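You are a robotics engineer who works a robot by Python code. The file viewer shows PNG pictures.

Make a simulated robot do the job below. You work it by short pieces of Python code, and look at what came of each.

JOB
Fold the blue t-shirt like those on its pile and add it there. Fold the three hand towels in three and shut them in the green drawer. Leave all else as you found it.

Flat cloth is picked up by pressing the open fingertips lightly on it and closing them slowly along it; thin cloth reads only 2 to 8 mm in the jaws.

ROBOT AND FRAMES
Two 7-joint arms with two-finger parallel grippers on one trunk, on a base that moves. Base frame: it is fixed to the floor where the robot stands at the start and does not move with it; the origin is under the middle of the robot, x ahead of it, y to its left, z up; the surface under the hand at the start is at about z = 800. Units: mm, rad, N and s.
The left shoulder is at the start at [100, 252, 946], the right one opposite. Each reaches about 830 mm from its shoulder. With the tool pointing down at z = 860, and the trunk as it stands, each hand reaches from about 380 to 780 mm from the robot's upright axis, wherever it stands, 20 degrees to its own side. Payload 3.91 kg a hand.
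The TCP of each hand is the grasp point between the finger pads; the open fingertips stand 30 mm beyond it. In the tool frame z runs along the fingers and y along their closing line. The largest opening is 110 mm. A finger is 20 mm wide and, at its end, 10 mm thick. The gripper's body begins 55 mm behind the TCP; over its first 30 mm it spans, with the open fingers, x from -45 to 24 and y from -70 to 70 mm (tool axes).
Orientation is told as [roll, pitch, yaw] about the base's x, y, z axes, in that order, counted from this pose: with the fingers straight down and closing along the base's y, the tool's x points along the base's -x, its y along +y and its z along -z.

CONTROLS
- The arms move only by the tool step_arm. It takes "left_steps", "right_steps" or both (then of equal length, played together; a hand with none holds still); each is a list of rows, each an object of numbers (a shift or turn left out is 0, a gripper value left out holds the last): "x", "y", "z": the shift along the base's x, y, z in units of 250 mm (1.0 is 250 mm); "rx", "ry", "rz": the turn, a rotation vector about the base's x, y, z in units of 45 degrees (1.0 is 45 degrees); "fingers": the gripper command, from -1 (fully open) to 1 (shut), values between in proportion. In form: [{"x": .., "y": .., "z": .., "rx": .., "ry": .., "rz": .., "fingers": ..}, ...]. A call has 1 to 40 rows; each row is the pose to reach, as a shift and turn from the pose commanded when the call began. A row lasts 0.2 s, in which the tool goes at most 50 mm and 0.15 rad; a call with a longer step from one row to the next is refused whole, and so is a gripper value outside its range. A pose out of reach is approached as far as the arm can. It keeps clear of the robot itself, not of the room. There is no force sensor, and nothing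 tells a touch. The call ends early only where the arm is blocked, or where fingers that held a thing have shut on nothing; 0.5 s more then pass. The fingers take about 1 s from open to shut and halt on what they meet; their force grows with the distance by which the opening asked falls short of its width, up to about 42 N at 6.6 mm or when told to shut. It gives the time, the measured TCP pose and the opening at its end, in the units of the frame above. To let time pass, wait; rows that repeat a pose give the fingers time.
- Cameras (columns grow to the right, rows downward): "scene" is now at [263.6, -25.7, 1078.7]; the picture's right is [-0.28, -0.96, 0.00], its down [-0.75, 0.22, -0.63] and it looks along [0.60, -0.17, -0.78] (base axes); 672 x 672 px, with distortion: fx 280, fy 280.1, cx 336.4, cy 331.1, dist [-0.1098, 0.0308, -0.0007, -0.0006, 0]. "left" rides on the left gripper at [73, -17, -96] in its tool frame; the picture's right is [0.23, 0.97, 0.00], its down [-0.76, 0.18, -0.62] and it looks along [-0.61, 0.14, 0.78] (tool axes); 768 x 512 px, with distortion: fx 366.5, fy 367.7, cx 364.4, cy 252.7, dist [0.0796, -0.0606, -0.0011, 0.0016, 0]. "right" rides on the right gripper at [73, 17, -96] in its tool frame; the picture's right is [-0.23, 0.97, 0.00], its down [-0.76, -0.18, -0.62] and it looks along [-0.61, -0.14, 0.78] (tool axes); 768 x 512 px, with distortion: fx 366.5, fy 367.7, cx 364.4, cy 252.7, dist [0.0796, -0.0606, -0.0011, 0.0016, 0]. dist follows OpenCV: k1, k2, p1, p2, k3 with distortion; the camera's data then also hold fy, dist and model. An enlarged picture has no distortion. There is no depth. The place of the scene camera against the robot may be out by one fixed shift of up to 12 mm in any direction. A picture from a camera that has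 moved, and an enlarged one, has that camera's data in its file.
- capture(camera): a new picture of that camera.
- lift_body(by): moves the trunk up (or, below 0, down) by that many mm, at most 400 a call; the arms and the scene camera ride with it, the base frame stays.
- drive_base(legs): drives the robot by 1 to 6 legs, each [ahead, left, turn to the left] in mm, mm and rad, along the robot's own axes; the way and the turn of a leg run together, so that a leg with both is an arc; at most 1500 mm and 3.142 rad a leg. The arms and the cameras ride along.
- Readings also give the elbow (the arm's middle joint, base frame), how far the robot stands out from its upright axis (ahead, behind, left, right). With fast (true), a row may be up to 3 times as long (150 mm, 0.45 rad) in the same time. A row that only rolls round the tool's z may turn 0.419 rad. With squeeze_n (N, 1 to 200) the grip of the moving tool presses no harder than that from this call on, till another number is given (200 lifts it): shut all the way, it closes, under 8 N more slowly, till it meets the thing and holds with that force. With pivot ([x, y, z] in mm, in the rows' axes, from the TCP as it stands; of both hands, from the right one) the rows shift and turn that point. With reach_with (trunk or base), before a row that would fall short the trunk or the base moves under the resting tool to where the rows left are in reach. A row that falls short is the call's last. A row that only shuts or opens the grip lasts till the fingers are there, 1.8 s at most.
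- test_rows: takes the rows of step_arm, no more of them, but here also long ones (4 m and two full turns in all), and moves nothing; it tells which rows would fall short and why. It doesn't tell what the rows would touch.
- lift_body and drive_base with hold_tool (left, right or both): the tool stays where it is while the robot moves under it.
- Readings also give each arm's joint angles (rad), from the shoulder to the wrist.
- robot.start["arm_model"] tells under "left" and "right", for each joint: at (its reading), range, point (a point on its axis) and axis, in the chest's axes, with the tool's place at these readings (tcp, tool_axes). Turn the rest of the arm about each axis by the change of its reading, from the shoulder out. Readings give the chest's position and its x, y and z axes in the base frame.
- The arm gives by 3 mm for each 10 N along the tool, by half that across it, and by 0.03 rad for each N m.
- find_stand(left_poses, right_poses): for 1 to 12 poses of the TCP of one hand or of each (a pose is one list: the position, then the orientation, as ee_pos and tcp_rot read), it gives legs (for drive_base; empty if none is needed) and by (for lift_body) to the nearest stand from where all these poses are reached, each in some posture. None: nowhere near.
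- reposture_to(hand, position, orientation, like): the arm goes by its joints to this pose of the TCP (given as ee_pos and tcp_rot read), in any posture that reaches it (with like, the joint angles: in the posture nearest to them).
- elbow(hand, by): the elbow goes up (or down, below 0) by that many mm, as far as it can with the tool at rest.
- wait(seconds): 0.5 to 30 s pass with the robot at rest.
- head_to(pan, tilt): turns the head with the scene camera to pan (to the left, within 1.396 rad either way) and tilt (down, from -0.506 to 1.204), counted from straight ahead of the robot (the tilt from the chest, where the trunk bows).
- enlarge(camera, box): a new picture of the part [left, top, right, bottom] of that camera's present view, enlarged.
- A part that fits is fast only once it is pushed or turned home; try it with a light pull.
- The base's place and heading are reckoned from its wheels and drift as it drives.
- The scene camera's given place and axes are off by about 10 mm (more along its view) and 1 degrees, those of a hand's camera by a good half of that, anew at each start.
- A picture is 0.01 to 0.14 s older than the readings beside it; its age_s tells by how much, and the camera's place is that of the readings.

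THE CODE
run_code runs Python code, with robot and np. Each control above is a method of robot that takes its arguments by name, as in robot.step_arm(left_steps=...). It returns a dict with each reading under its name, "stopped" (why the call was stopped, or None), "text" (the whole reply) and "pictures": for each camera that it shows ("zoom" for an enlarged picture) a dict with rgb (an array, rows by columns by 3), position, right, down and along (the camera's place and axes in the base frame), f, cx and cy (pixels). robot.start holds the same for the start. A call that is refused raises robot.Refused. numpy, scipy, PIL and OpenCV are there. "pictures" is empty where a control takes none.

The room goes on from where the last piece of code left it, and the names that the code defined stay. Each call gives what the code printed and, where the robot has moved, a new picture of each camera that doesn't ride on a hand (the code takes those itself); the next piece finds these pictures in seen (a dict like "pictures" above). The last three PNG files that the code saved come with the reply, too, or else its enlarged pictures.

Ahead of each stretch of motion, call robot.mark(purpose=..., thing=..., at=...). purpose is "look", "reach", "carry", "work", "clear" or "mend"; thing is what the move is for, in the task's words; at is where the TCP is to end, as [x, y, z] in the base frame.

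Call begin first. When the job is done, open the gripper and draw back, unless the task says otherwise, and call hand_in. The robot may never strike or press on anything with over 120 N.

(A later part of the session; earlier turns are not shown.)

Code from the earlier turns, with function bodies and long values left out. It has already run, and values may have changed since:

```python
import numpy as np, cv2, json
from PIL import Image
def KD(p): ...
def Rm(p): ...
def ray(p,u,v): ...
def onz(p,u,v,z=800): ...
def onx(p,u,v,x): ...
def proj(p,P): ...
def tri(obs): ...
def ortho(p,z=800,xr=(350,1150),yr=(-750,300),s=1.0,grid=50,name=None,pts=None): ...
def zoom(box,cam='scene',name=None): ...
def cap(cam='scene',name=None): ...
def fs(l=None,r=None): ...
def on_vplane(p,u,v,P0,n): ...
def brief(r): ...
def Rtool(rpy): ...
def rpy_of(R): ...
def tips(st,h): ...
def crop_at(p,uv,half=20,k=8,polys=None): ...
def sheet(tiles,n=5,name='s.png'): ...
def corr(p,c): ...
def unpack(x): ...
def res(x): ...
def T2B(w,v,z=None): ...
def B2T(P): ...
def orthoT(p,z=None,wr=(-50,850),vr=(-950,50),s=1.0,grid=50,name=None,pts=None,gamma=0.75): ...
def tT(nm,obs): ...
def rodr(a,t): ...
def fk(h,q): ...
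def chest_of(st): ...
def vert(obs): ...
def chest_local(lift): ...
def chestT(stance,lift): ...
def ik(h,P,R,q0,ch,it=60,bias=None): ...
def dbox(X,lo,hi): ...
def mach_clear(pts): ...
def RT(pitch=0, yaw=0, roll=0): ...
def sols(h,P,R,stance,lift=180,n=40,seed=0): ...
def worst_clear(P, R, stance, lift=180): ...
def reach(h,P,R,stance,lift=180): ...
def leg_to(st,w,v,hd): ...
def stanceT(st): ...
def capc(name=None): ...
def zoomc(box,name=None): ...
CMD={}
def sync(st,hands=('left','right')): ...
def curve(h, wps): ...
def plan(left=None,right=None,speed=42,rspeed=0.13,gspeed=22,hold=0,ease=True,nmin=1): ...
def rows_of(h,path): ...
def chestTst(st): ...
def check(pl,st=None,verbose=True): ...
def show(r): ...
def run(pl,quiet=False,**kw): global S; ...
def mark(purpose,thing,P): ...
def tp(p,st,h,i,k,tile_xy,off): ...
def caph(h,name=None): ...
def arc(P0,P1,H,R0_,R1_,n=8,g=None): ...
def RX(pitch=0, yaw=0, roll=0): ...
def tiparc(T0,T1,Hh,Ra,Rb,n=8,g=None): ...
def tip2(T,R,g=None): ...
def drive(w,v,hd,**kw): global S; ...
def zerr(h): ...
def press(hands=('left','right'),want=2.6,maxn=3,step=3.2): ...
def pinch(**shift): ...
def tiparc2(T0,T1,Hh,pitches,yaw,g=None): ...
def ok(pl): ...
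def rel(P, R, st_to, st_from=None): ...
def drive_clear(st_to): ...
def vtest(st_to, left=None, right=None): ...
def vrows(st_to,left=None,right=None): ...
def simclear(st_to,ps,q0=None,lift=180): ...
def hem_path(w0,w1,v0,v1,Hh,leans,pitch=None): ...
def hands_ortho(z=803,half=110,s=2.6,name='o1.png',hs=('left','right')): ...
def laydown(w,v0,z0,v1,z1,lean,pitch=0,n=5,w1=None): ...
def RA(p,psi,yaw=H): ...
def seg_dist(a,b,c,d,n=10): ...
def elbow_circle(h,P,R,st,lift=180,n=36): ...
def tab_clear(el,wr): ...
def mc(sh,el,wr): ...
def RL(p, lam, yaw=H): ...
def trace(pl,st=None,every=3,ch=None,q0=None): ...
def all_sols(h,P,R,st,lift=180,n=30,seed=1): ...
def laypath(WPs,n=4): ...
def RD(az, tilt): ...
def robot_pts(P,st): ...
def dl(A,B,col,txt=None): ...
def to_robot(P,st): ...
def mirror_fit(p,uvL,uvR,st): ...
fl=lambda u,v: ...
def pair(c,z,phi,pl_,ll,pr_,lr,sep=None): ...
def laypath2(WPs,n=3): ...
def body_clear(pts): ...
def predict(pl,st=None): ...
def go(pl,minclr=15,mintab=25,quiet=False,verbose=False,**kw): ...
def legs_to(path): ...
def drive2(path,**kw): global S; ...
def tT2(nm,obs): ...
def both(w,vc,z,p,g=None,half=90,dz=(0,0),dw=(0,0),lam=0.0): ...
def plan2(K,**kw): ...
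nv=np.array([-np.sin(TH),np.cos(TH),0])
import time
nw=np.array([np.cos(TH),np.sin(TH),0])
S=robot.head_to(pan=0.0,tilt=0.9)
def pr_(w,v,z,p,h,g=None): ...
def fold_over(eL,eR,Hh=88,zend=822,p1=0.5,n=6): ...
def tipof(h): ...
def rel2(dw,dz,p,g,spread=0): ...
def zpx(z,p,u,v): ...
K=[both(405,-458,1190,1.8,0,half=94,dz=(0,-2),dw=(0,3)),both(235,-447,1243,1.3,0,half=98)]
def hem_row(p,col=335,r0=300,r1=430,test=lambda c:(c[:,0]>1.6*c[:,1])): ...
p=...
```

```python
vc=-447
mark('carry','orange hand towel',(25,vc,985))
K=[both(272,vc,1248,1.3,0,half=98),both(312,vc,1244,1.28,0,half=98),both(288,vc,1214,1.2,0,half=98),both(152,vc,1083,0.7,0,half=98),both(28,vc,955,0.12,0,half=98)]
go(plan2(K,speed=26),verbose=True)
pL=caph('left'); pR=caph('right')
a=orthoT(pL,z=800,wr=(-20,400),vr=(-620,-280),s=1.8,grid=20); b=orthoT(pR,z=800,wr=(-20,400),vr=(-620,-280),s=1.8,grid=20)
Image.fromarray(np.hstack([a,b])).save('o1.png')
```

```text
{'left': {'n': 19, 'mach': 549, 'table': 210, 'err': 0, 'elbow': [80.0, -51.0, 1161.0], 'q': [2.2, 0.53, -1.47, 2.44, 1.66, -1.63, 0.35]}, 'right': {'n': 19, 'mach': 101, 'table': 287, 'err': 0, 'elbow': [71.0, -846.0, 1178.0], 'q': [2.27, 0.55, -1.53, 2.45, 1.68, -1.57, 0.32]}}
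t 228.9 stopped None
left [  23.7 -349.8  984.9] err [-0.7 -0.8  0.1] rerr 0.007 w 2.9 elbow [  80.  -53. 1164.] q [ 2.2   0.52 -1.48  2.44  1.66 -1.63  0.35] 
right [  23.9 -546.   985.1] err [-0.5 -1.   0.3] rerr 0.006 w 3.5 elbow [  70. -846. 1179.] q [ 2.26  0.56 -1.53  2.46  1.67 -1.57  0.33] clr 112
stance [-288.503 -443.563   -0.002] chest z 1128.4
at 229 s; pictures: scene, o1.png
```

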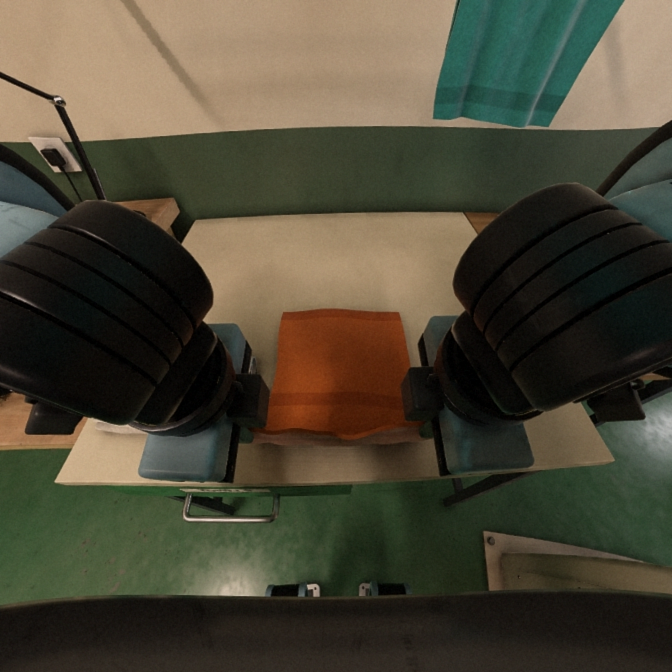

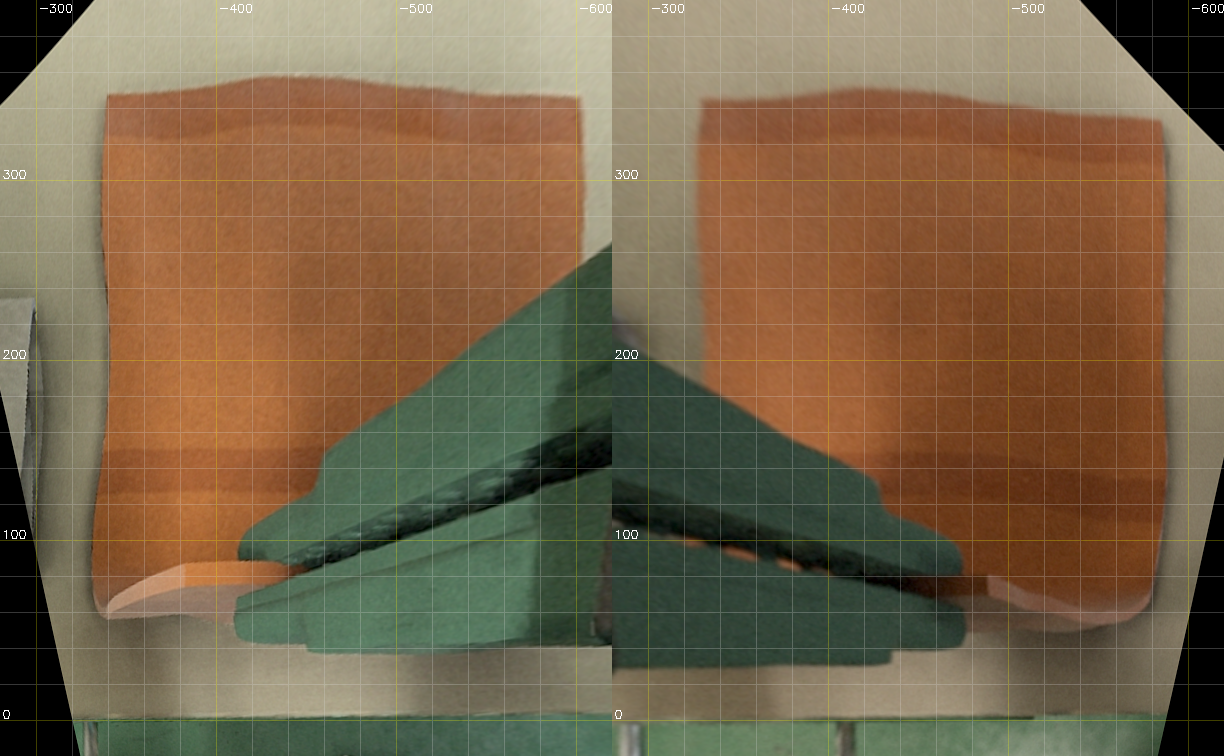

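```python
def fold1(vc0,vc,d,half=98,sk=0):
    # d: shift in w against the white towel's path
    K=[both(66+d,vc0+(vc-vc0)*0.4,915,0,0,half=half),both(118+d,vc0+(vc-vc0)*0.8,895,-0.2,0,half=half,dw=(sk/2,-sk/2)),both(158+d,vc,855,-0.38,0,half=half,dw=(sk,-sk)),both(177+d,vc,816,-0.45,0,half=half,dw=(sk,-sk))]
    K2=[both(179+d,vc,817,-0.45,28,half=half,dw=(sk,-sk)),both(205+d,vc,838,-0.42,36,half=half),both(255+d,vc,862,-0.3,40,half=99),both(340+d,vc,848,-0.1,40,half=100)]
    return K,K2
K,K2=fold1(-447,-459,-28,sk=3)
mark('work','orange hand towel',(162,-459,843))
go(plan2(K,speed=30),quiet=True)
mark('clear','orange hand towel',(315,-459,878))
go(plan2(K2,speed=36,gspeed=14))
pL=caph('left'); pR=caph('right'); pS=capc()
a=orthoT(pL,z=801,wr=(-20,400),vr=(-620,-280),s=1.8,grid=20); b=orthoT(pR,z=801,wr=(-20,400),vr=(-620,-280),s=1.8,grid=20)
Image.fromarray(np.hstack([a,b])).save('o1.png'); orthoT(pS,z=805,wr=(-50,450),vr=(-680,-230),s=1.6,name='o2.png');
```

```text
t 234.1 stopped None
left [ 314.7 -360.   878. ] err [-0.3 -1.   0.1] rerr 0.004 w 40.8 elbow [ 111. -149. 1093.] q [ 1.99  0.22 -1.61  1.07  1.61 -1.56 -0.72] 
right [ 315.2 -560.4  878.2] err [ 0.2 -1.4  0.3] rerr 0.004 w 41.1 elbow [ 105. -763. 1101.] q [ 2.02  0.29 -1.66  1.12  1.65 -1.53 -0.75] clr 136
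stance [-288.503 -443.563   -0.002] chest z 1128.3
at 234 s; pictures: scene, o1.png, o2.png
```

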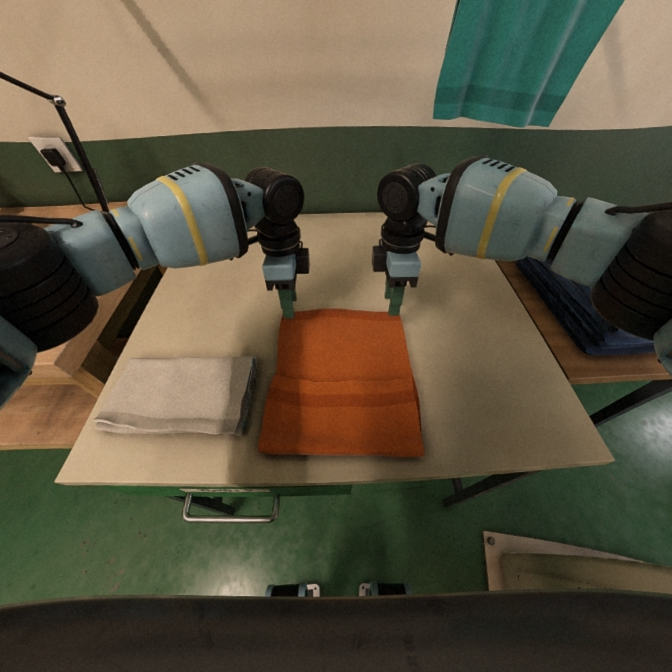

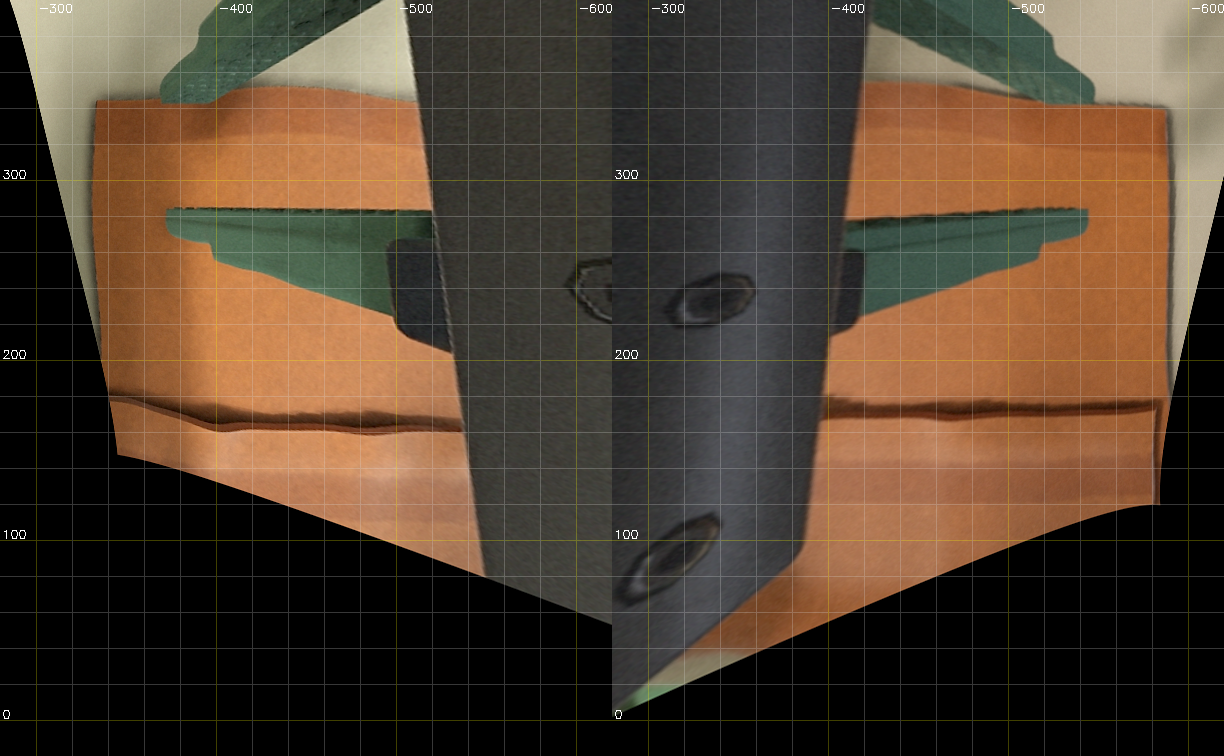

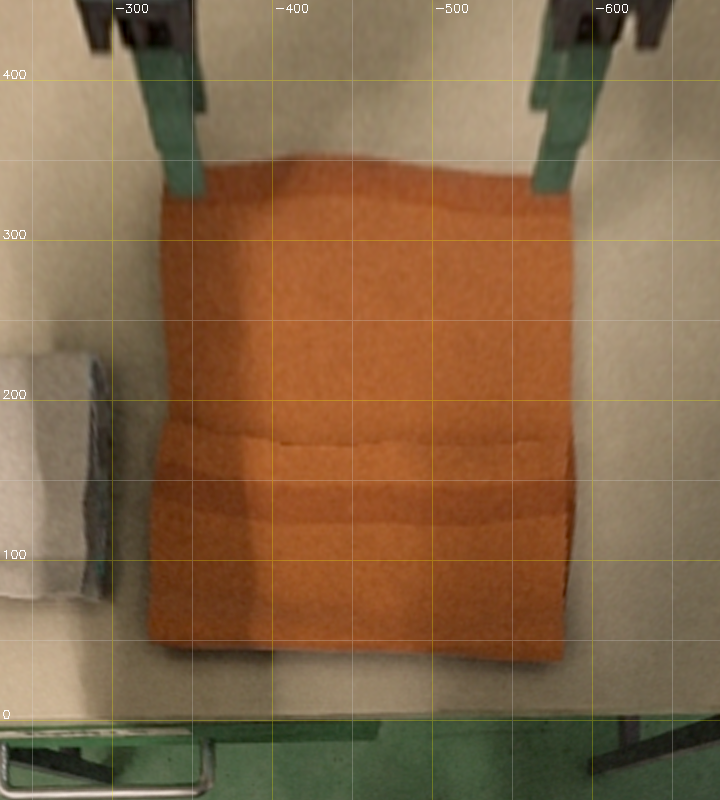

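```python
mark('reach','orange hand towel',(312,-460,828))
pl=plan(left=[pr_(329,-361,813,-0.07,'left',40),pr_(329,-361,795,-0.07,'left',40)],right=[pr_(326,-558,813,-0.07,'right',40),pr_(326,-558,794,-0.07,'right',40)],speed=20,hold=1)
go(pl,quiet=True)
press(want=2.2)
hands_ortho(z=801,half=70,s=4.2)
pinch(left=(-16,0,0.5),right=(-16,0,0.5))
pL=caph('left','l.png'); pR=caph('right','r.png')
```

```text
press {'left': (827.4, np.float64(2.5)), 'right': (826.6, np.float64(2.7))}
t 237.7 stopped None
left [ 315.7 -362.6  828.7] err [ 0.6 -1.6  3.3] rerr 0.01 w 7.5 elbow [ 108. -152. 1070.] q [ 1.93  0.21 -1.66  1.06  1.56 -1.44 -0.72] 
right [ 312.8 -558.6  827.6] err [ 0.7 -0.6  3.2] rerr 0.007 w 6.9 elbow [ 103. -764. 1077.] q [ 1.95  0.3  -1.7   1.13  1.6  -1.42 -0.74] clr 136
stance [-288.503 -443.563   -0.002] chest z 1127.6
at 238 s; pictures: scene, o1.png, l.png, r.png
```

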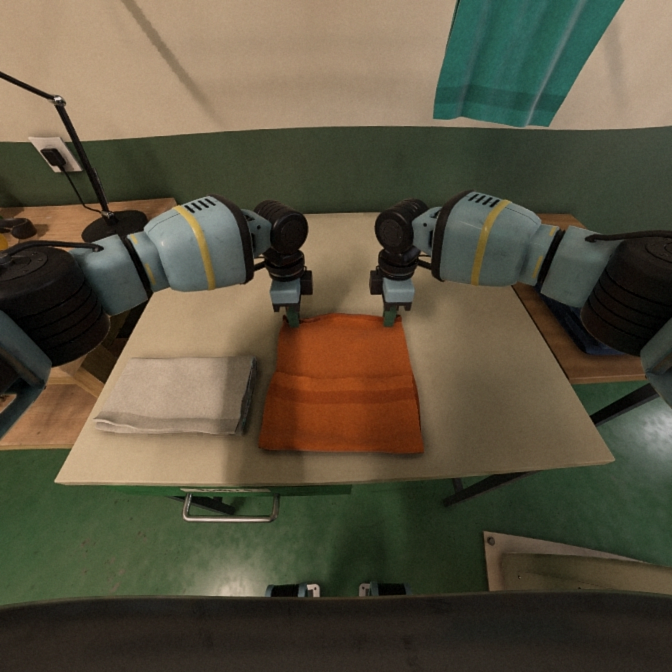

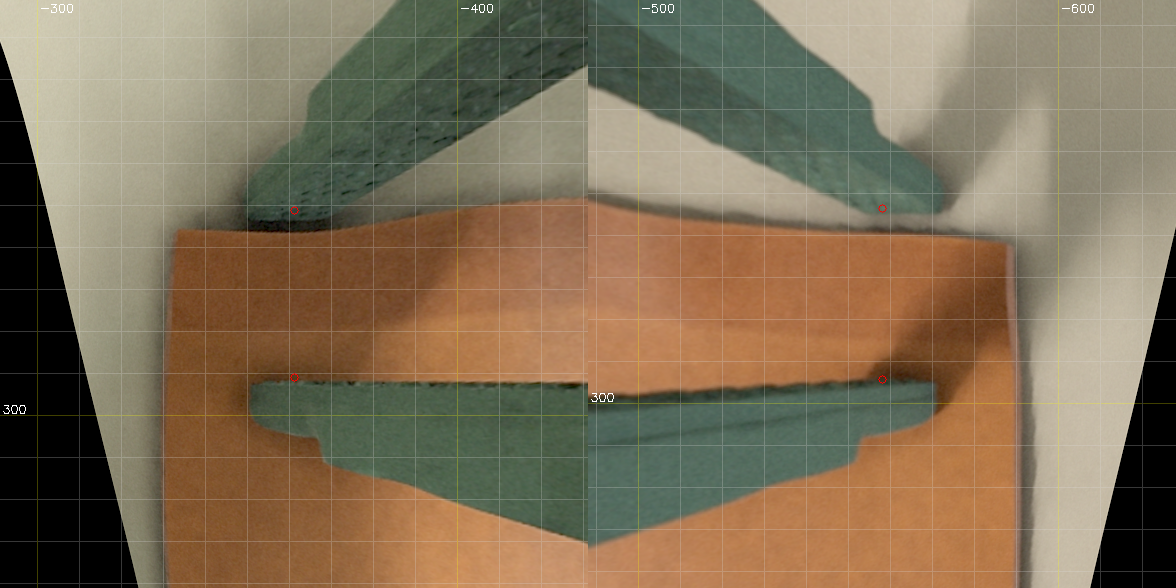

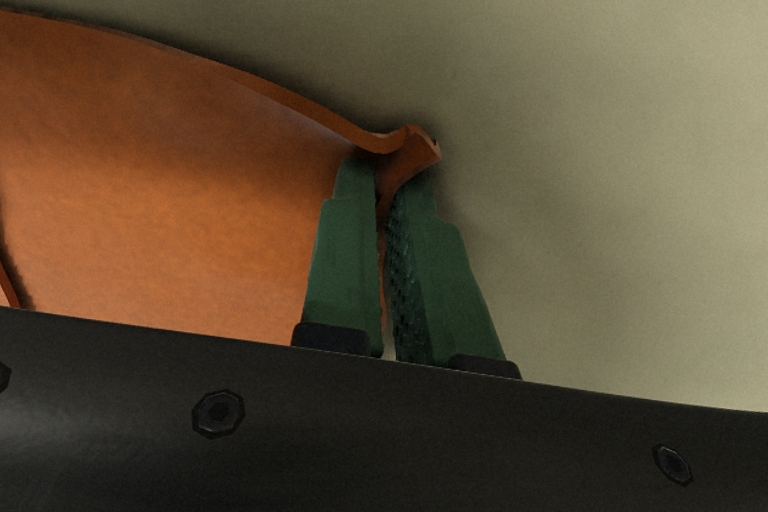

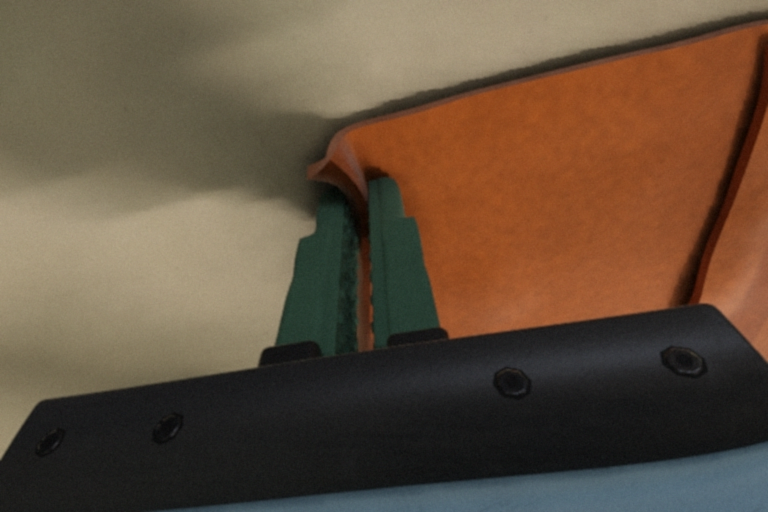

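```python
mark('work','orange hand towel',(70,-455,848))
wp=fold_over((85,-356),(81,-555))
go(plan(**wp,speed=32))
pS=capc(); orthoT(pS,z=808,wr=(-50,450),vr=(-680,-230),s=1.6,name='o2.png');
pL=caph('left','l.png'); pR=caph('right','r.png')
```

```text
t 240.5 stopped None
left [  70.  -357.   848.7] err [-0.6 -1.   0.4] rerr 0.006 w 5.9 elbow [  91.  -77. 1077.] q [ 1.96  0.44 -1.9   2.44  0.78 -1.64  0.49] 
right [  66.2 -555.9  848.6] err [-0.4 -0.9  0.3] rerr 0.004 w 3.9 elbow [  79. -838. 1086.] q [ 1.99  0.52 -1.95  2.49  0.75 -1.6   0.48] clr 116
stance [-288.503 -443.563   -0.002] chest z 1128.3
at 240 s; pictures: scene, o2.png, l.png, r.png
```

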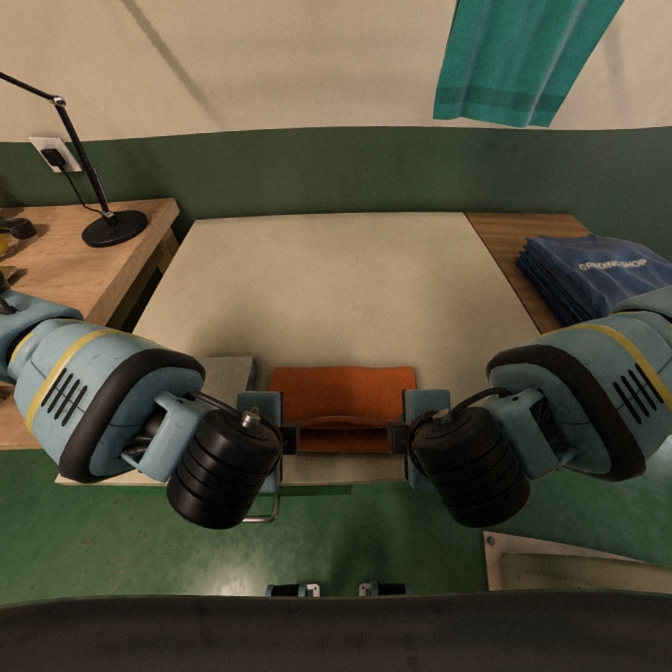

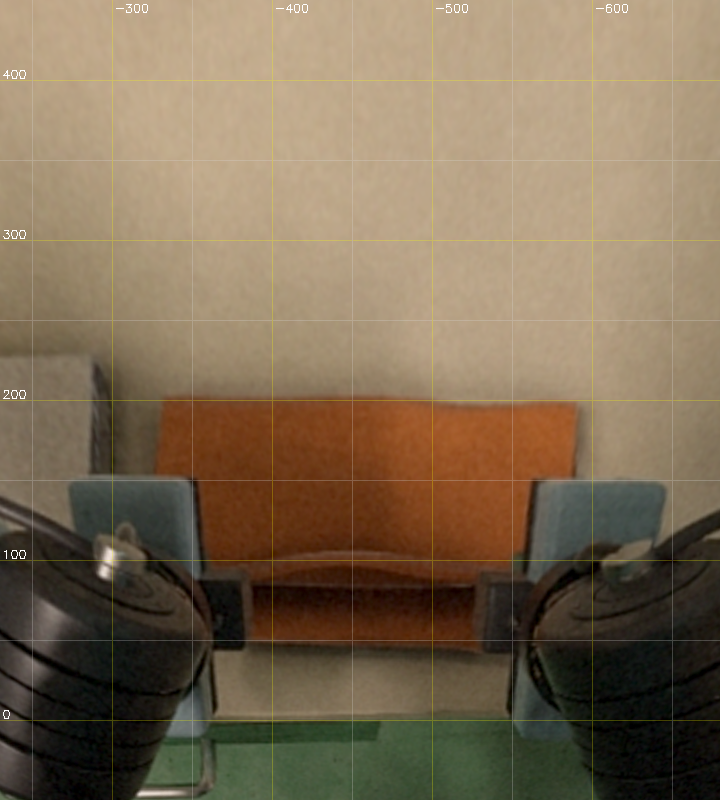

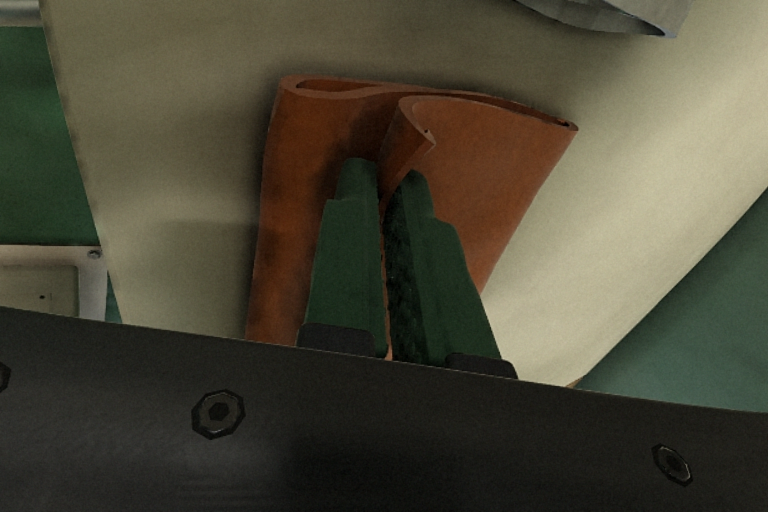

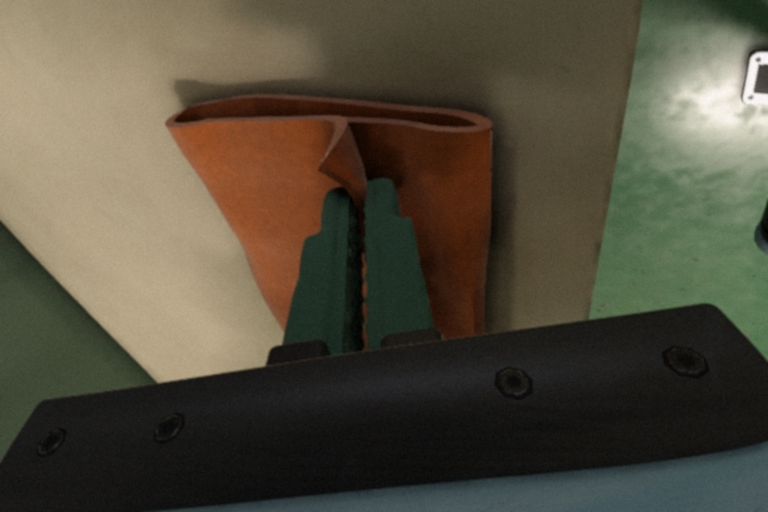

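```python
T0={h:tipof(h) for h in ('left','right')}
mark('clear','orange hand towel',(230,-470,1030))
K=[rel2(-2,1,0.49,0,2),rel2(-8,5,0.45,26,2),rel2(-26,24,0.3,36,2),rel2(-3,80,0.28,44),both(255,-480,1015,1.0,50)]
go(plan2(K,speed=36,gspeed=14),verbose=True)
pS=capc(); orthoT(pS,z=810,wr=(-50,450),vr=(-680,-230),s=1.6,name='o2.png');
zt=zoomc([420,0,640,220],'z1.png')
print('plate',B2T(onz(pS,485,532,10)).round(),B2T(onz(pS,487,588,10)).round(),'leg foot',B2T(onz(pS,447,503,0)).round())
```

```text
{'left': {'n': 12, 'mach': 536, 'table': 141, 'err': 0, 'elbow': [90.0, -86.0, 1185.0], 'q': [2.29, 0.41, -1.74, 2.17, 0.72, -1.61, 0.24]}, 'right': {'n': 12, 'mach': 98, 'table': 161, 'err': 3, 'elbow': [54.0, -875.0, 1179.0], 'q': [2.3, 0.65, -1.76, 2.3, 0.68, -1.52, 0.16]}}
t 243.4 stopped None
left [ 229.7 -391.3 1031.8] err [-0.1 -1.3  0.6] rerr 0.003 w 50.1 elbow [  91.  -88. 1185.] q [ 2.31  0.41 -1.74  2.17  0.74 -1.61  0.24] 
right [ 230.2 -571.2 1031.9] err [ 0.4 -1.2  0.7] rerr 0.004 w 47.9 elbow [  52. -875. 1183.] q [ 2.33  0.65 -1.78  2.3   0.7  -1.51  0.16] clr 97
stance [-288.503 -443.563   -0.002] chest z 1125.3
plate [ -56. -996.   10.] [-218. -952.   10.] leg foot [  51. -877.    0.]
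at 243 s; pictures: scene, o2.png, z1.png
```

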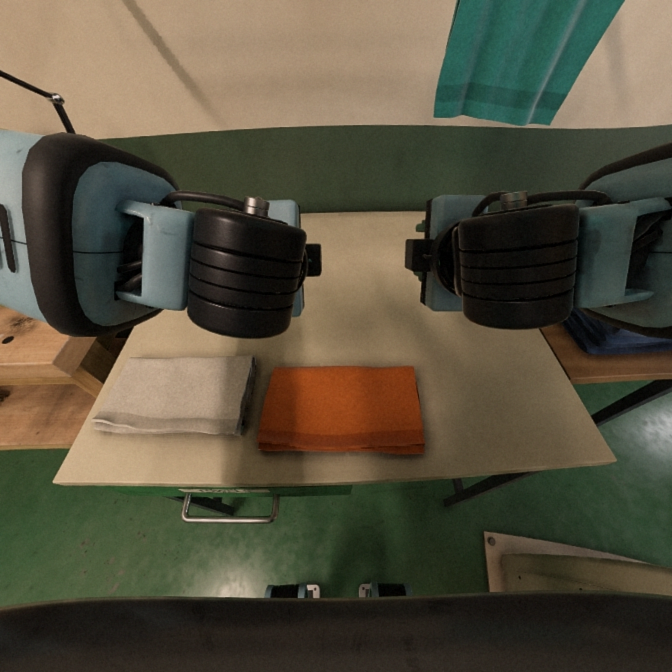

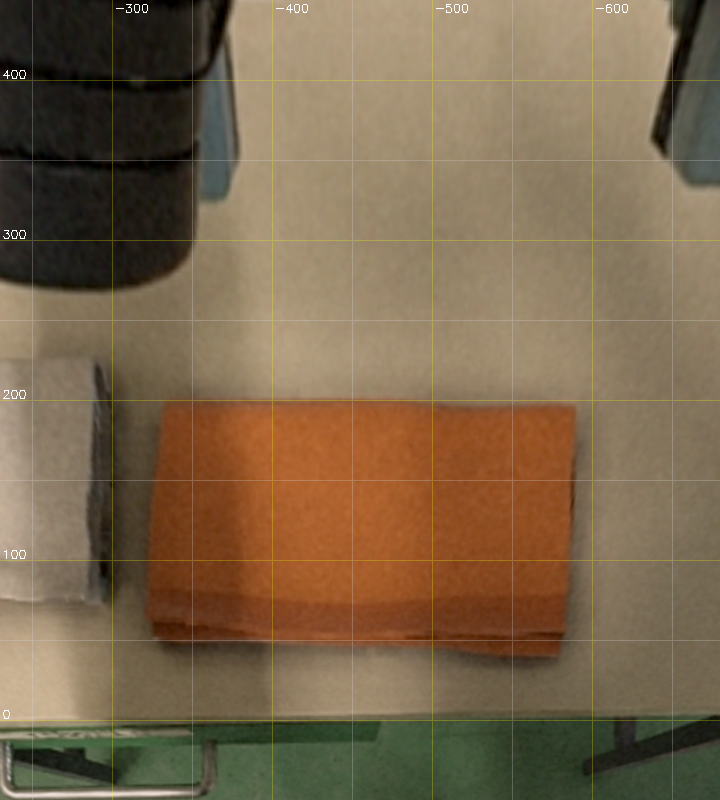

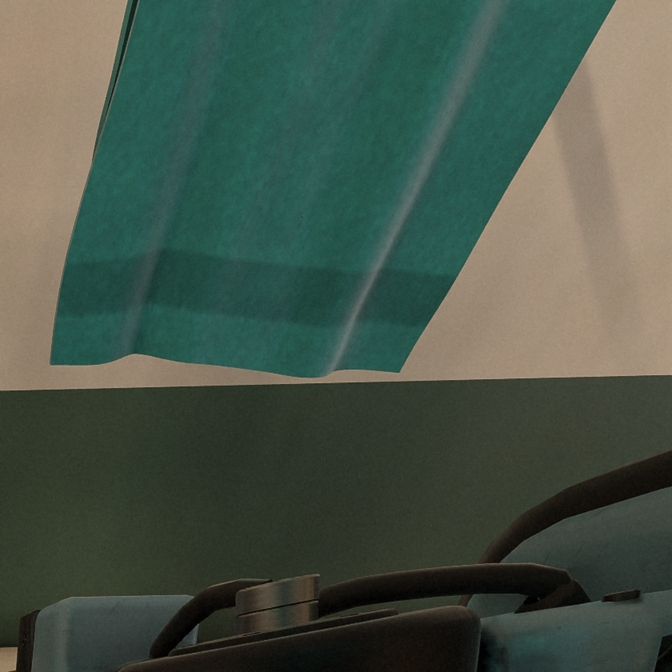

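```python
def simplan(st,K,q0=None,start=None,lift=180,verbose=False):
    # arms ride along to the stand st, then run the keyframes K
    old=dict(CMD); a=stanceT(S)
    for h in ('left','right'):
        if start: CMD[h]=start[h]
        else:
            P,R=rel(old[h][0],old[h][1],a,st); CMD[h]=(P,R,old[h][2])
    pl=plan2(K); CMD.update(old); ch=chestT(st,lift); out={}
    for h in pl:
        q=np.array(S[h+'_joint angles'] if q0 is None else q0[h]); m=[];em=0;b=1e9; ymin=1e9
        for P,R,g in pl[h]:
            q,e,pts=ik(h,P,R,q,ch); m.append(mach_clear(pts)); em=max(em,e); b=min(b,body_clear(pts))
            if verbose and h=='right': print(P.round(),pts[3].round(),round(m[-1]),q.round(2))
        out[h]=dict(mach=round(min(m)),err=round(em),table=round(b),q=q.round(2),el=pts[3].round())
    return out,pl
vt=-751
for st in [(-230,-470,-0.3),(-215,-480,-0.2),(-190,-470,-0.15),(-160,-480,-0.1),(-215,-545,0),(-150,-500,0),(-130,-470,-0.15),(-130,-450,-0.2)]:
    K=[both(450,vt,1080,2.0,50,half=91),both(542,vt,1135,2.2,50,half=91,dw=(0,8),dz=(0,-10))]
    o,_=simplan(st,K); print(st,'drive',round(drive_clear(st)),{h:(v['mach'],v['err'],v['table'],v['el'].tolist()) for h,v in o.items()})
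```

```text
(-230, -470, -0.3) drive 9 {'left': (401, 0, 129, [193.0, -425.0, 1109.0]), 'right': (-21, 0, 95, [71.0, -839.0, 1066.0])}
(-215, -480, -0.2) drive 47 {'left': (409, 0, 129, [179.0, -431.0, 1099.0]), 'right': (7, 0, 94, [84.0, -914.0, 1079.0])}
(-190, -470, -0.15) drive 87 {'left': (420, 0, 129, [188.0, -419.0, 1087.0]), 'right': (30, 0, 94, [95.0, -942.0, 1087.0])}
(-160, -480, -0.1) drive 97 {'left': (430, 0, 129, [217.0, -410.0, 1112.0]), 'right': (58, 0, 93, [114.0, -977.0, 1097.0])}
(-215, -545, 0) drive 50 {'left': (403, 4, 129, [144.0, -443.0, 1055.0]), 'right': (25, 0, 91, [124.0, -992.0, 1101.0])}
(-150, -500, 0) drive 97 {'left': (432, 0, 129, [211.0, -399.0, 1067.0]), 'right': (81, 0, 92, [135.0, -1005.0, 1107.0])}
(-130, -470, -0.15) drive 97 {'left': (441, 0, 129, [258.0, -405.0, 1144.0]), 'right': (70, 0, 92, [116.0, -982.0, 1096.0])}
(-130, -450, -0.2) drive 97 {'left': (442, 0, 129, [263.0, -403.0, 1143.0]), 'right': (62, 0, 93, [104.0, -962.0, 1090.0])}
at 243 s; pictures: none, as the robot has not moved
```

```python
for st in [(-170,-520,0),(-160,-520,0),(-150,-520,0),(-160,-505,-0.04),(-150,-510,-0.03),(-135,-515,0)]:
    wE=st[0]+315+220*np.sin(0.75)
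    K=[both(450,vt,1080,2.0,50,half=91),both(542,vt,1135,2.2,50,half=91,dw=(0,8),dz=(0,-10)),both(420,vt+25,1150,1.6,0,half=94),both(wE,vt+110,1140,0.75,0,half=97),both(470,-560,1250,1.3,0,half=97)]
    o,pl=simplan(st,K); print(st,round(wE),'drive',round(drive_clear(st)),{h:(v['mach'],v['err'],v['table'],v['el'].tolist()) for h,v in o.items()})
    print('   ',vrows(st,left=[(k[0][0],k[0][1]) for k in K],right=[(k[1][0],k[1][1]) for k in K])[:330])
```

```text
(-170, -520, 0) 295 drive 93 {'left': (408, 0, 129, [199.0, -172.0, 1226.0]), 'right': (54, 0, 91, [130.0, -938.0, 1293.0])}
    left hand would fall short: row 2, 4, 5 (row 2: the arm would meet the robot's body; short by 12.0 mm and 0.017 rad; another posture of the arm reaches the last pose; with reach_with the robot looks for a place from which the rows are in reach)
(-160, -520, 0) 305 drive 97 {'left': (412, 0, 130, [208.0, -169.0, 1228.0]), 'right': (61, 4, 91, [138.0, -941.0, 1293.0])}
    left hand would fall short: row 4, 5 (row 4: the arm would meet the robot's body; short by 75.0 mm and 0.454 rad; another posture of the arm reaches the last pose; with reach_with the robot looks for a place from which the rows are in reach)
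(-150, -520, 0) 315 drive 97 {'left': (415, 0, 129, [214.0, -166.0, 1236.0]), 'right': (68, 12, 91, [148.0, -945.0, 1290.0])}
    every row is in reach
(-160, -505, -0.04) 305 drive 97 {'left': (412, 0, 130, [218.0, -166.0, 1235.0]), 'right': (55, 0, 92, [122.0, -934.0, 1296.0])}
    left hand would fall short: row 4, 5 (row 4: the arm would meet the robot's body; short by 77.0 mm and 0.471 rad; another posture of the arm reaches the last pose; with reach_with the robot looks for a place from which the rows are in reach)
(-150, -510, -0.03) 315 drive 97 {'left': (415, 0, 129, [219.0, -163.0, 1246.0]), 'right': (63, 0, 91, [133.0, -939.0, 1297.0])}
    every row is in reach
(-135, -515, 0) 330 drive 97 {'left': (419, 0, 129, [230.0, -165.0, 1235.0]), 'right': (80, 22, 91, [161.0, -949.0, 1283.0])}
    every row is in reach
at 243 s; pictures: scene
```

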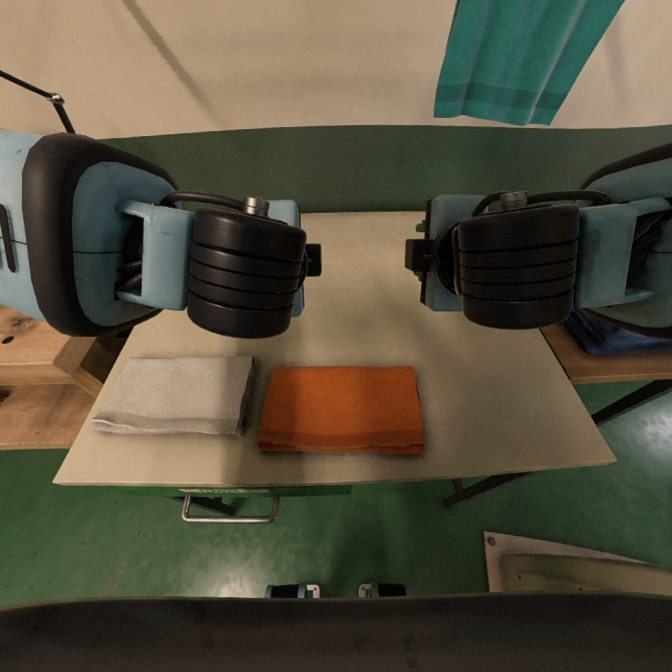

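```python
def dense_vtest(st,K):
    o,pl=simplan(st,K); kw={}
    for h in pl:
        pth=pl[h][::2] if len(pl[h])>40 else pl[h]
        kw[h+'_steps']=rows_of(h,[rel(P,R,st)+(40,) for P,R,g in pth])
    return o,robot.test_rows(**kw)['text']
for st in [(-150,-560,0),(-135,-560,0),(-150,-545,-0.05),(-135,-580,0),(-165,-560,0.0)]:
  for pE,zE,dv in [(0.75,1130,110),(1.0,1140,130)]:
    wE=st[0]+325+220*np.sin(pE)
    K=[both(450,vt,1080,2.0,50,half=91),both(542,vt,1135,2.2,50,half=91,dw=(0,8),dz=(0,-10)),both(430,vt+40,1140,1.6,0,half=94),both(wE,vt+dv,zE,pE,0,half=97),both(470,-560,1250,1.3,0,half=97)]
    o,t=dense_vtest(st,K); print(st,pE,round(wE),'dist',round(np.hypot(542-wE,1365-zE)),'drive',round(drive_clear(st)),{h:(v['mach'],v['err'],v['table']) for h,v in o.items()})
    print('   ',t[:200].replace('\n',' '))
```

```text
(-150, -560, 0) 0.75 325 dist 320 drive 73 {'left': (428, 0, 130), 'right': (68, 0, 90)}
    every row is in reach
(-150, -560, 0) 1.0 360 dist 289 drive 73 {'left': (428, 0, 130), 'right': (68, 0, 90)}
    every row is in reach
(-135, -560, 0) 0.75 340 dist 310 drive 81 {'left': (433, 0, 129), 'right': (81, 7, 89)}
    every row is in reach
(-135, -560, 0) 1.0 375 dist 280 drive 81 {'left': (433, 0, 129), 'right': (81, 0, 89)}
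    every row is in reach
(-150, -545, -0.05) 0.75 325 dist 320 drive 74 {'left': (429, 0, 130), 'right': (63, 0, 90)}
    every row is in reach
(-150, -545, -0.05) 1.0 360 dist 289 drive 74 {'left': (429, 0, 129), 'right': (63, 0, 90)}
    every row is in reach
(-135, -580, 0) 0.75 340 dist 310 drive 68 {'left': (432, 0, 129), 'right': (70, 6, 89)}
    every row is in reach
(-135, -580, 0) 1.0 375 dist 280 drive 68 {'left': (432, 0, 129), 'right': (70, 0, 89)}
    every row is in reach
(-165, -560, 0.0) 0.75 310 dist 330 drive 63 {'left': (421, 0, 130), 'right': (56, 0, 91)}
    every row is in reach
(-165, -560, 0.0) 1.0 345 dist 299 drive 63 {'left': (421, 0, 129), 'right': (56, 0, 90)}
    every row is in reach
at 243 s; pictures: scene
```

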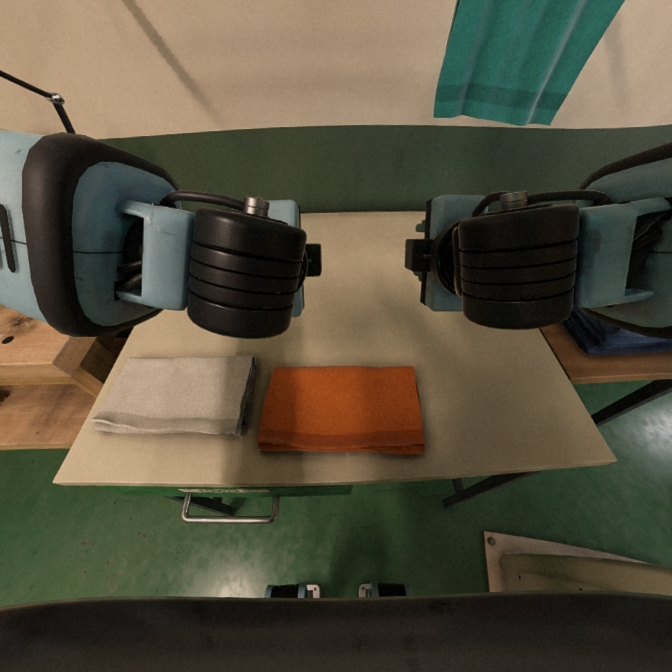

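```python
mark('reach','teal hand towel',(365,-597,1032))
drive(-155,-562,0.0)
pS2=capc('s.png')
```

```text
t 245.6 stopped None
left [ 363.1 -501.4 1031.4] err [0. 0. 0.] rerr 0.0 w 50.1 elbow [ 222. -199. 1185.] q [ 2.3   0.41 -1.74  2.17  0.73 -1.61  0.24] 
right [ 364.1 -681.7 1031.8] err [0. 0. 0.] rerr 0.0 w 47.9 elbow [ 189. -988. 1182.] q [ 2.33  0.65 -1.78  2.3   0.69 -1.52  0.17] clr 72
stance [-153.693 -556.349    0.   ] chest z 1125.3
at 246 s; pictures: scene, s.png
```

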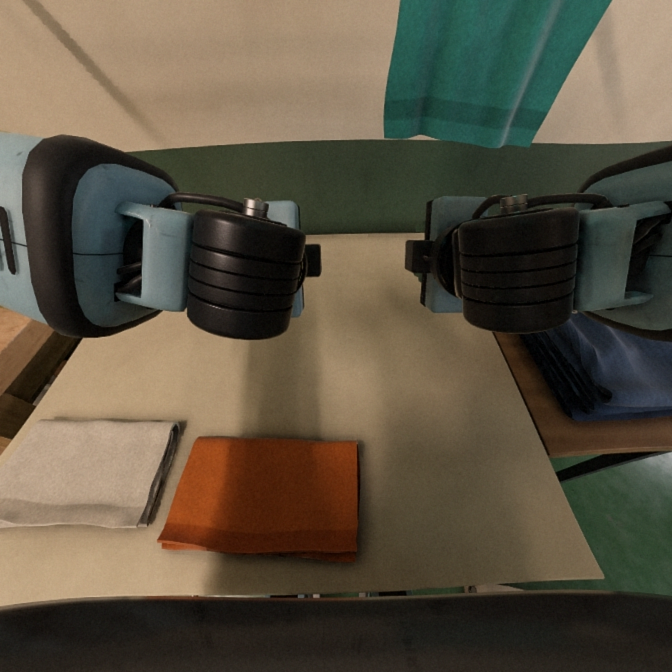

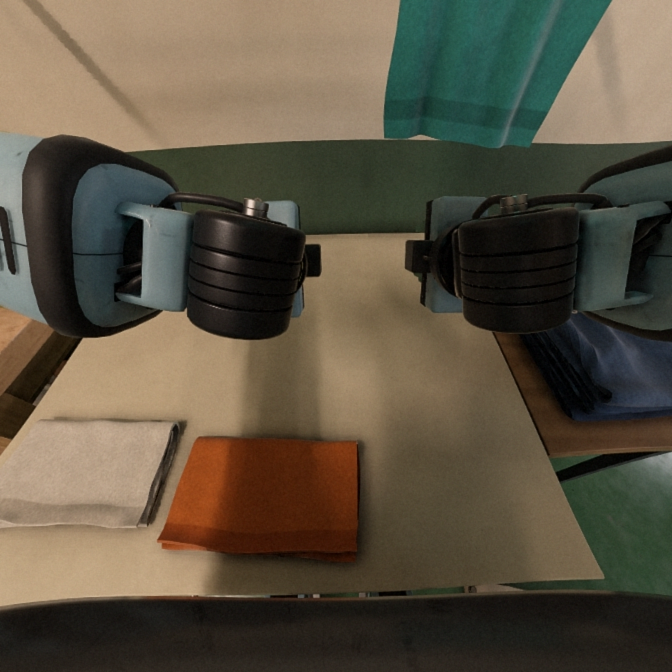

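```python
print('corner',B2T(onz(pS2,604,578,797)).round(),'orange',[B2T(onz(pS2,u,v,810)).round() for u,v in [(197,437),(358,441)]])
tL=tT2('TL',[(zt,50,365),(pS2,385,138)]); tR=tT2('TR',[(zt,401,373),(pS2,530,147)])
for (u,v) in [(385,138),(530,147)]:
    print([B2T(on_vplane(pS2,u,v,T2B(w,0,0),nw)).round() for w in (515,530)])
vt=-751
pl=plan2([both(450,vt,1082,2.0,50,half=91,dw=(0,5),dz=(0,-5))])
mark('reach','teal hand towel',(505,vt,1130))
go(pl,verbose=True)
pL=caph('left','l.png'); pR=caph('right','r.png'); pS=capc()
```

```text
corner [  16. -898.  797.] orange [array([ 201., -335.,  810.]), array([ 196., -592.,  810.])]
TL [ 540. -638. 1119.] [0.1 0.1]
TR [ 546. -876. 1111.] [0.6 0.6]
[array([ 515., -634., 1126.]), array([ 530., -637., 1122.])]
[array([ 515., -855., 1120.]), array([ 530., -865., 1116.])]
{'left': {'n': 10, 'mach': 451, 'table': 131, 'err': 0, 'elbow': [232.0, -397.0, 1152.0], 'q': [2.23, -0.21, -2.13, 1.52, -0.12, -1.83, 0.52]}, 'right': {'n': 10, 'mach': 70, 'table': 89, 'err': 0, 'elbow': [106.0, -1082.0, 1110.0], 'q': [2.11, 1.04, -2.06, 2.12, -0.81, -1.36, 0.56]}}
t 248.1 stopped None
left [ 423.1 -660.5 1070. ] err [ 0.4 -0.5  0.5] rerr 0.006 w 50.1 elbow [ 235. -392. 1140.] q [ 2.19 -0.19 -2.08  1.52 -0.18 -1.83  0.47] 
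right [ 427.7 -842.4 1064.5] err [ 0.  -0.4 -0. ] rerr 0.004 w 47.9 elbow [  105. -1083.  1110.] q [ 2.12  1.05 -2.06  2.12 -0.81 -1.36  0.56] clr 69
stance [-153.503 -556.468    0.   ] chest z 1124.9
at 248 s; pictures: scene, l.png, r.png
```

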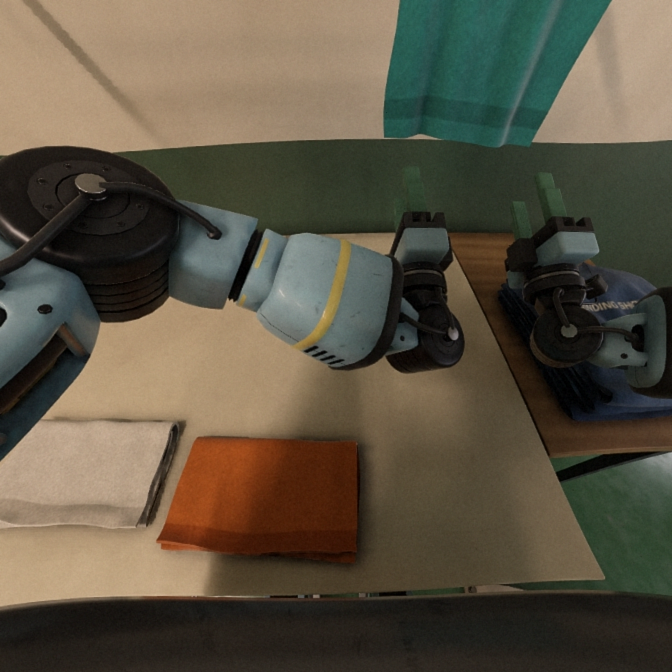

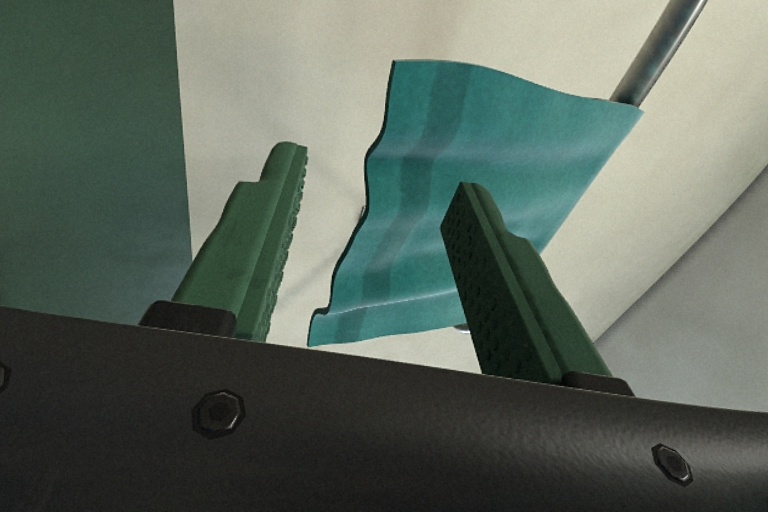

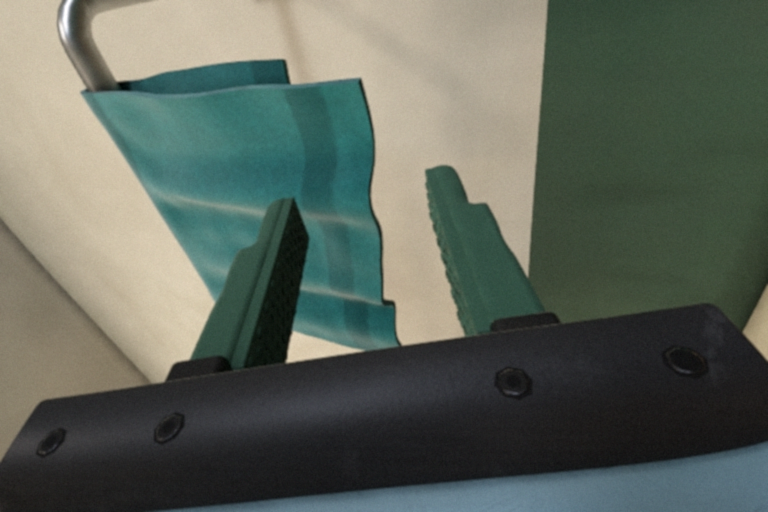

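```python
tL=tT2('TL',[(pS,385,138),(pL,394,60)]); tR=tT2('TR',[(pS,530,147),(pR,359,79)])
print('back R',B2T(on_vplane(pR,285,60,T2B(520,tR[1],1100),nv)).round())
for wE,zE,pE,dv in [(322,1135,0.75,110),(305,1135,0.6,130),(322,1135,0.75,80)]:
    K=[both(548,vt,1134,2.2,50,half=91,dw=(0,6),dz=(0,-5)),both(533,vt,1154,2.2,50,half=91,dw=(0,6),dz=(0,-5)),both(430,vt+dv*0.35,1145,1.55,0,half=94),both(wE,vt+dv,zE,pE,0,half=97),both(400,vt+dv+60,1235,1.2,0,half=98)]
    pl=plan2(K); print(predict(pl),ok(pl))
```

```text
TL [ 528. -637. 1122.] [0.1 0.1]
TR [ 536. -867. 1112.] [2.6 2.6]
back R [ 602. -867. 1203.]
{'left': {'n': 20, 'mach': 432, 'table': 129, 'err': 0, 'elbow': [199.0, -184.0, 1238.0], 'q': [2.45, 0.46, -1.31, 2.03, 0.85, -1.74, -0.16]}, 'right': {'n': 20, 'mach': 67, 'table': 88, 'err': 0, 'elbow': [127.0, -980.0, 1309.0], 'q': [2.83, 0.63, -1.73, 2.11, 1.04, -1.42, -0.01]}} (True, 'every row is in reach')
{'left': {'n': 22, 'mach': 439, 'table': 129, 'err': 0, 'elbow': [193.0, -166.0, 1232.0], 'q': [2.43, 0.51, -1.29, 2.07, 0.86, -1.73, -0.18]}, 'right': {'n': 22, 'mach': 68, 'table': 88, 'err': 0, 'elbow': [134.0, -962.0, 1316.0], 'q': [2.83, 0.56, -1.73, 2.08, 1.05, -1.43, 0.02]}} (True, 'every row is in reach')
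{'left': {'n': 20, 'mach': 419, 'table': 129, 'err': 0, 'elbow': [208.0, -213.0, 1241.0], 'q': [2.45, 0.36, -1.32, 1.98, 0.83, -1.76, -0.14]}, 'right': {'n': 20, 'mach': 64, 'table': 88, 'err': 0, 'elbow': [111.0, -1006.0, 1301.0], 'q': [2.85, 0.72, -1.76, 2.15, 1.04, -1.38, -0.06]}} (True, 'every row is in reach')
at 248 s; pictures: scene
```

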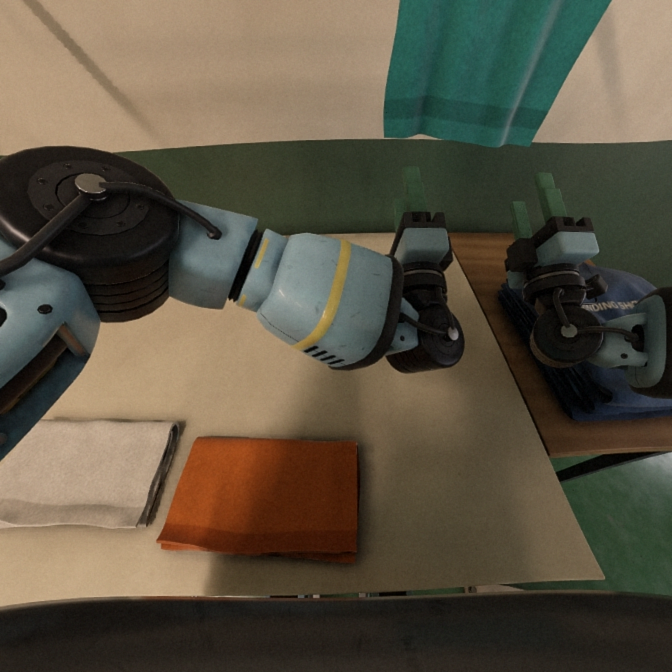

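```python
vt=-752; dw=(0,8); dz=(0,-7)
go(plan2([both(543,vt,1135,2.2,50,dz=dz,dw=dw,half=90)],speed=35),quiet=True)
go(plan2([both(528,vt,1155,2.2,0,dz=dz,dw=dw,half=90)],gspeed=11,ease=False,hold=1))
pL=caph('left','l.png'); pR=caph('right','r.png')
assert 1.8<S['left_width']<9 and 1.8<S['right_width']<9
mark('carry','teal hand towel',(298,-650,1155))
K=[both(430,vt+30,1145,1.55,0,half=94,dw=(0,4),dz=(0,-3)),both(318,vt+100,1132,0.72,0,half=98)]
go(plan2(K,speed=36),verbose=True)
pL=caph('left','l2.png')
```

```text
t 251.3 stopped None
left [ 504.5 -662.6 1137.1] err [ 0.8 -0.6 -0.2] rerr 0.004 w 3.1 elbow [ 234. -397. 1130.] q [ 2.16 -0.2  -2.02  1.13 -0.4  -1.56  0.49] 
right [ 512.3 -842.3 1129.9] err [ 0.6 -0.3 -0.4] rerr 0.002 w 3.4 elbow [  151. -1045.  1123.] q [ 2.16  0.87 -1.98  1.75 -0.87 -1.28  0.72] clr 72
stance [-153.503 -556.468    0.   ] chest z 1124.3
{'left': {'n': 13, 'mach': 429, 'table': 175, 'err': 0, 'elbow': [233.0, -267.0, 1203.0], 'q': [2.31, 0.2, -1.2, 1.97, 1.21, -1.98, 0.04]}, 'right': {'n': 13, 'mach': 66, 'table': 125, 'err': 0, 'elbow': [89.0, -1046.0, 1274.0], 'q': [2.84, 0.88, -1.74, 2.28, 1.51, -1.45, -0.16]}}
t 254.7 stopped None
left [ 298.3 -554.1 1154.6] err [ 0.1 -0.1  0. ] rerr 0.006 w 2.7 elbow [ 215. -252. 1247.] q [ 2.46  0.25 -1.36  1.98  1.32 -1.81  0.09] 
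right [ 297.8 -750.4 1154.5] err [-0.4 -0.4 -0.1] rerr 0.004 w 3.3 elbow [  109. -1048.  1246.] q [ 2.66  0.89 -1.55  2.29  1.46 -1.57 -0.18] clr 72
stance [-153.503 -556.468    0.   ] chest z 1125.3
at 255 s; pictures: scene, l.png, r.png, l2.png
```

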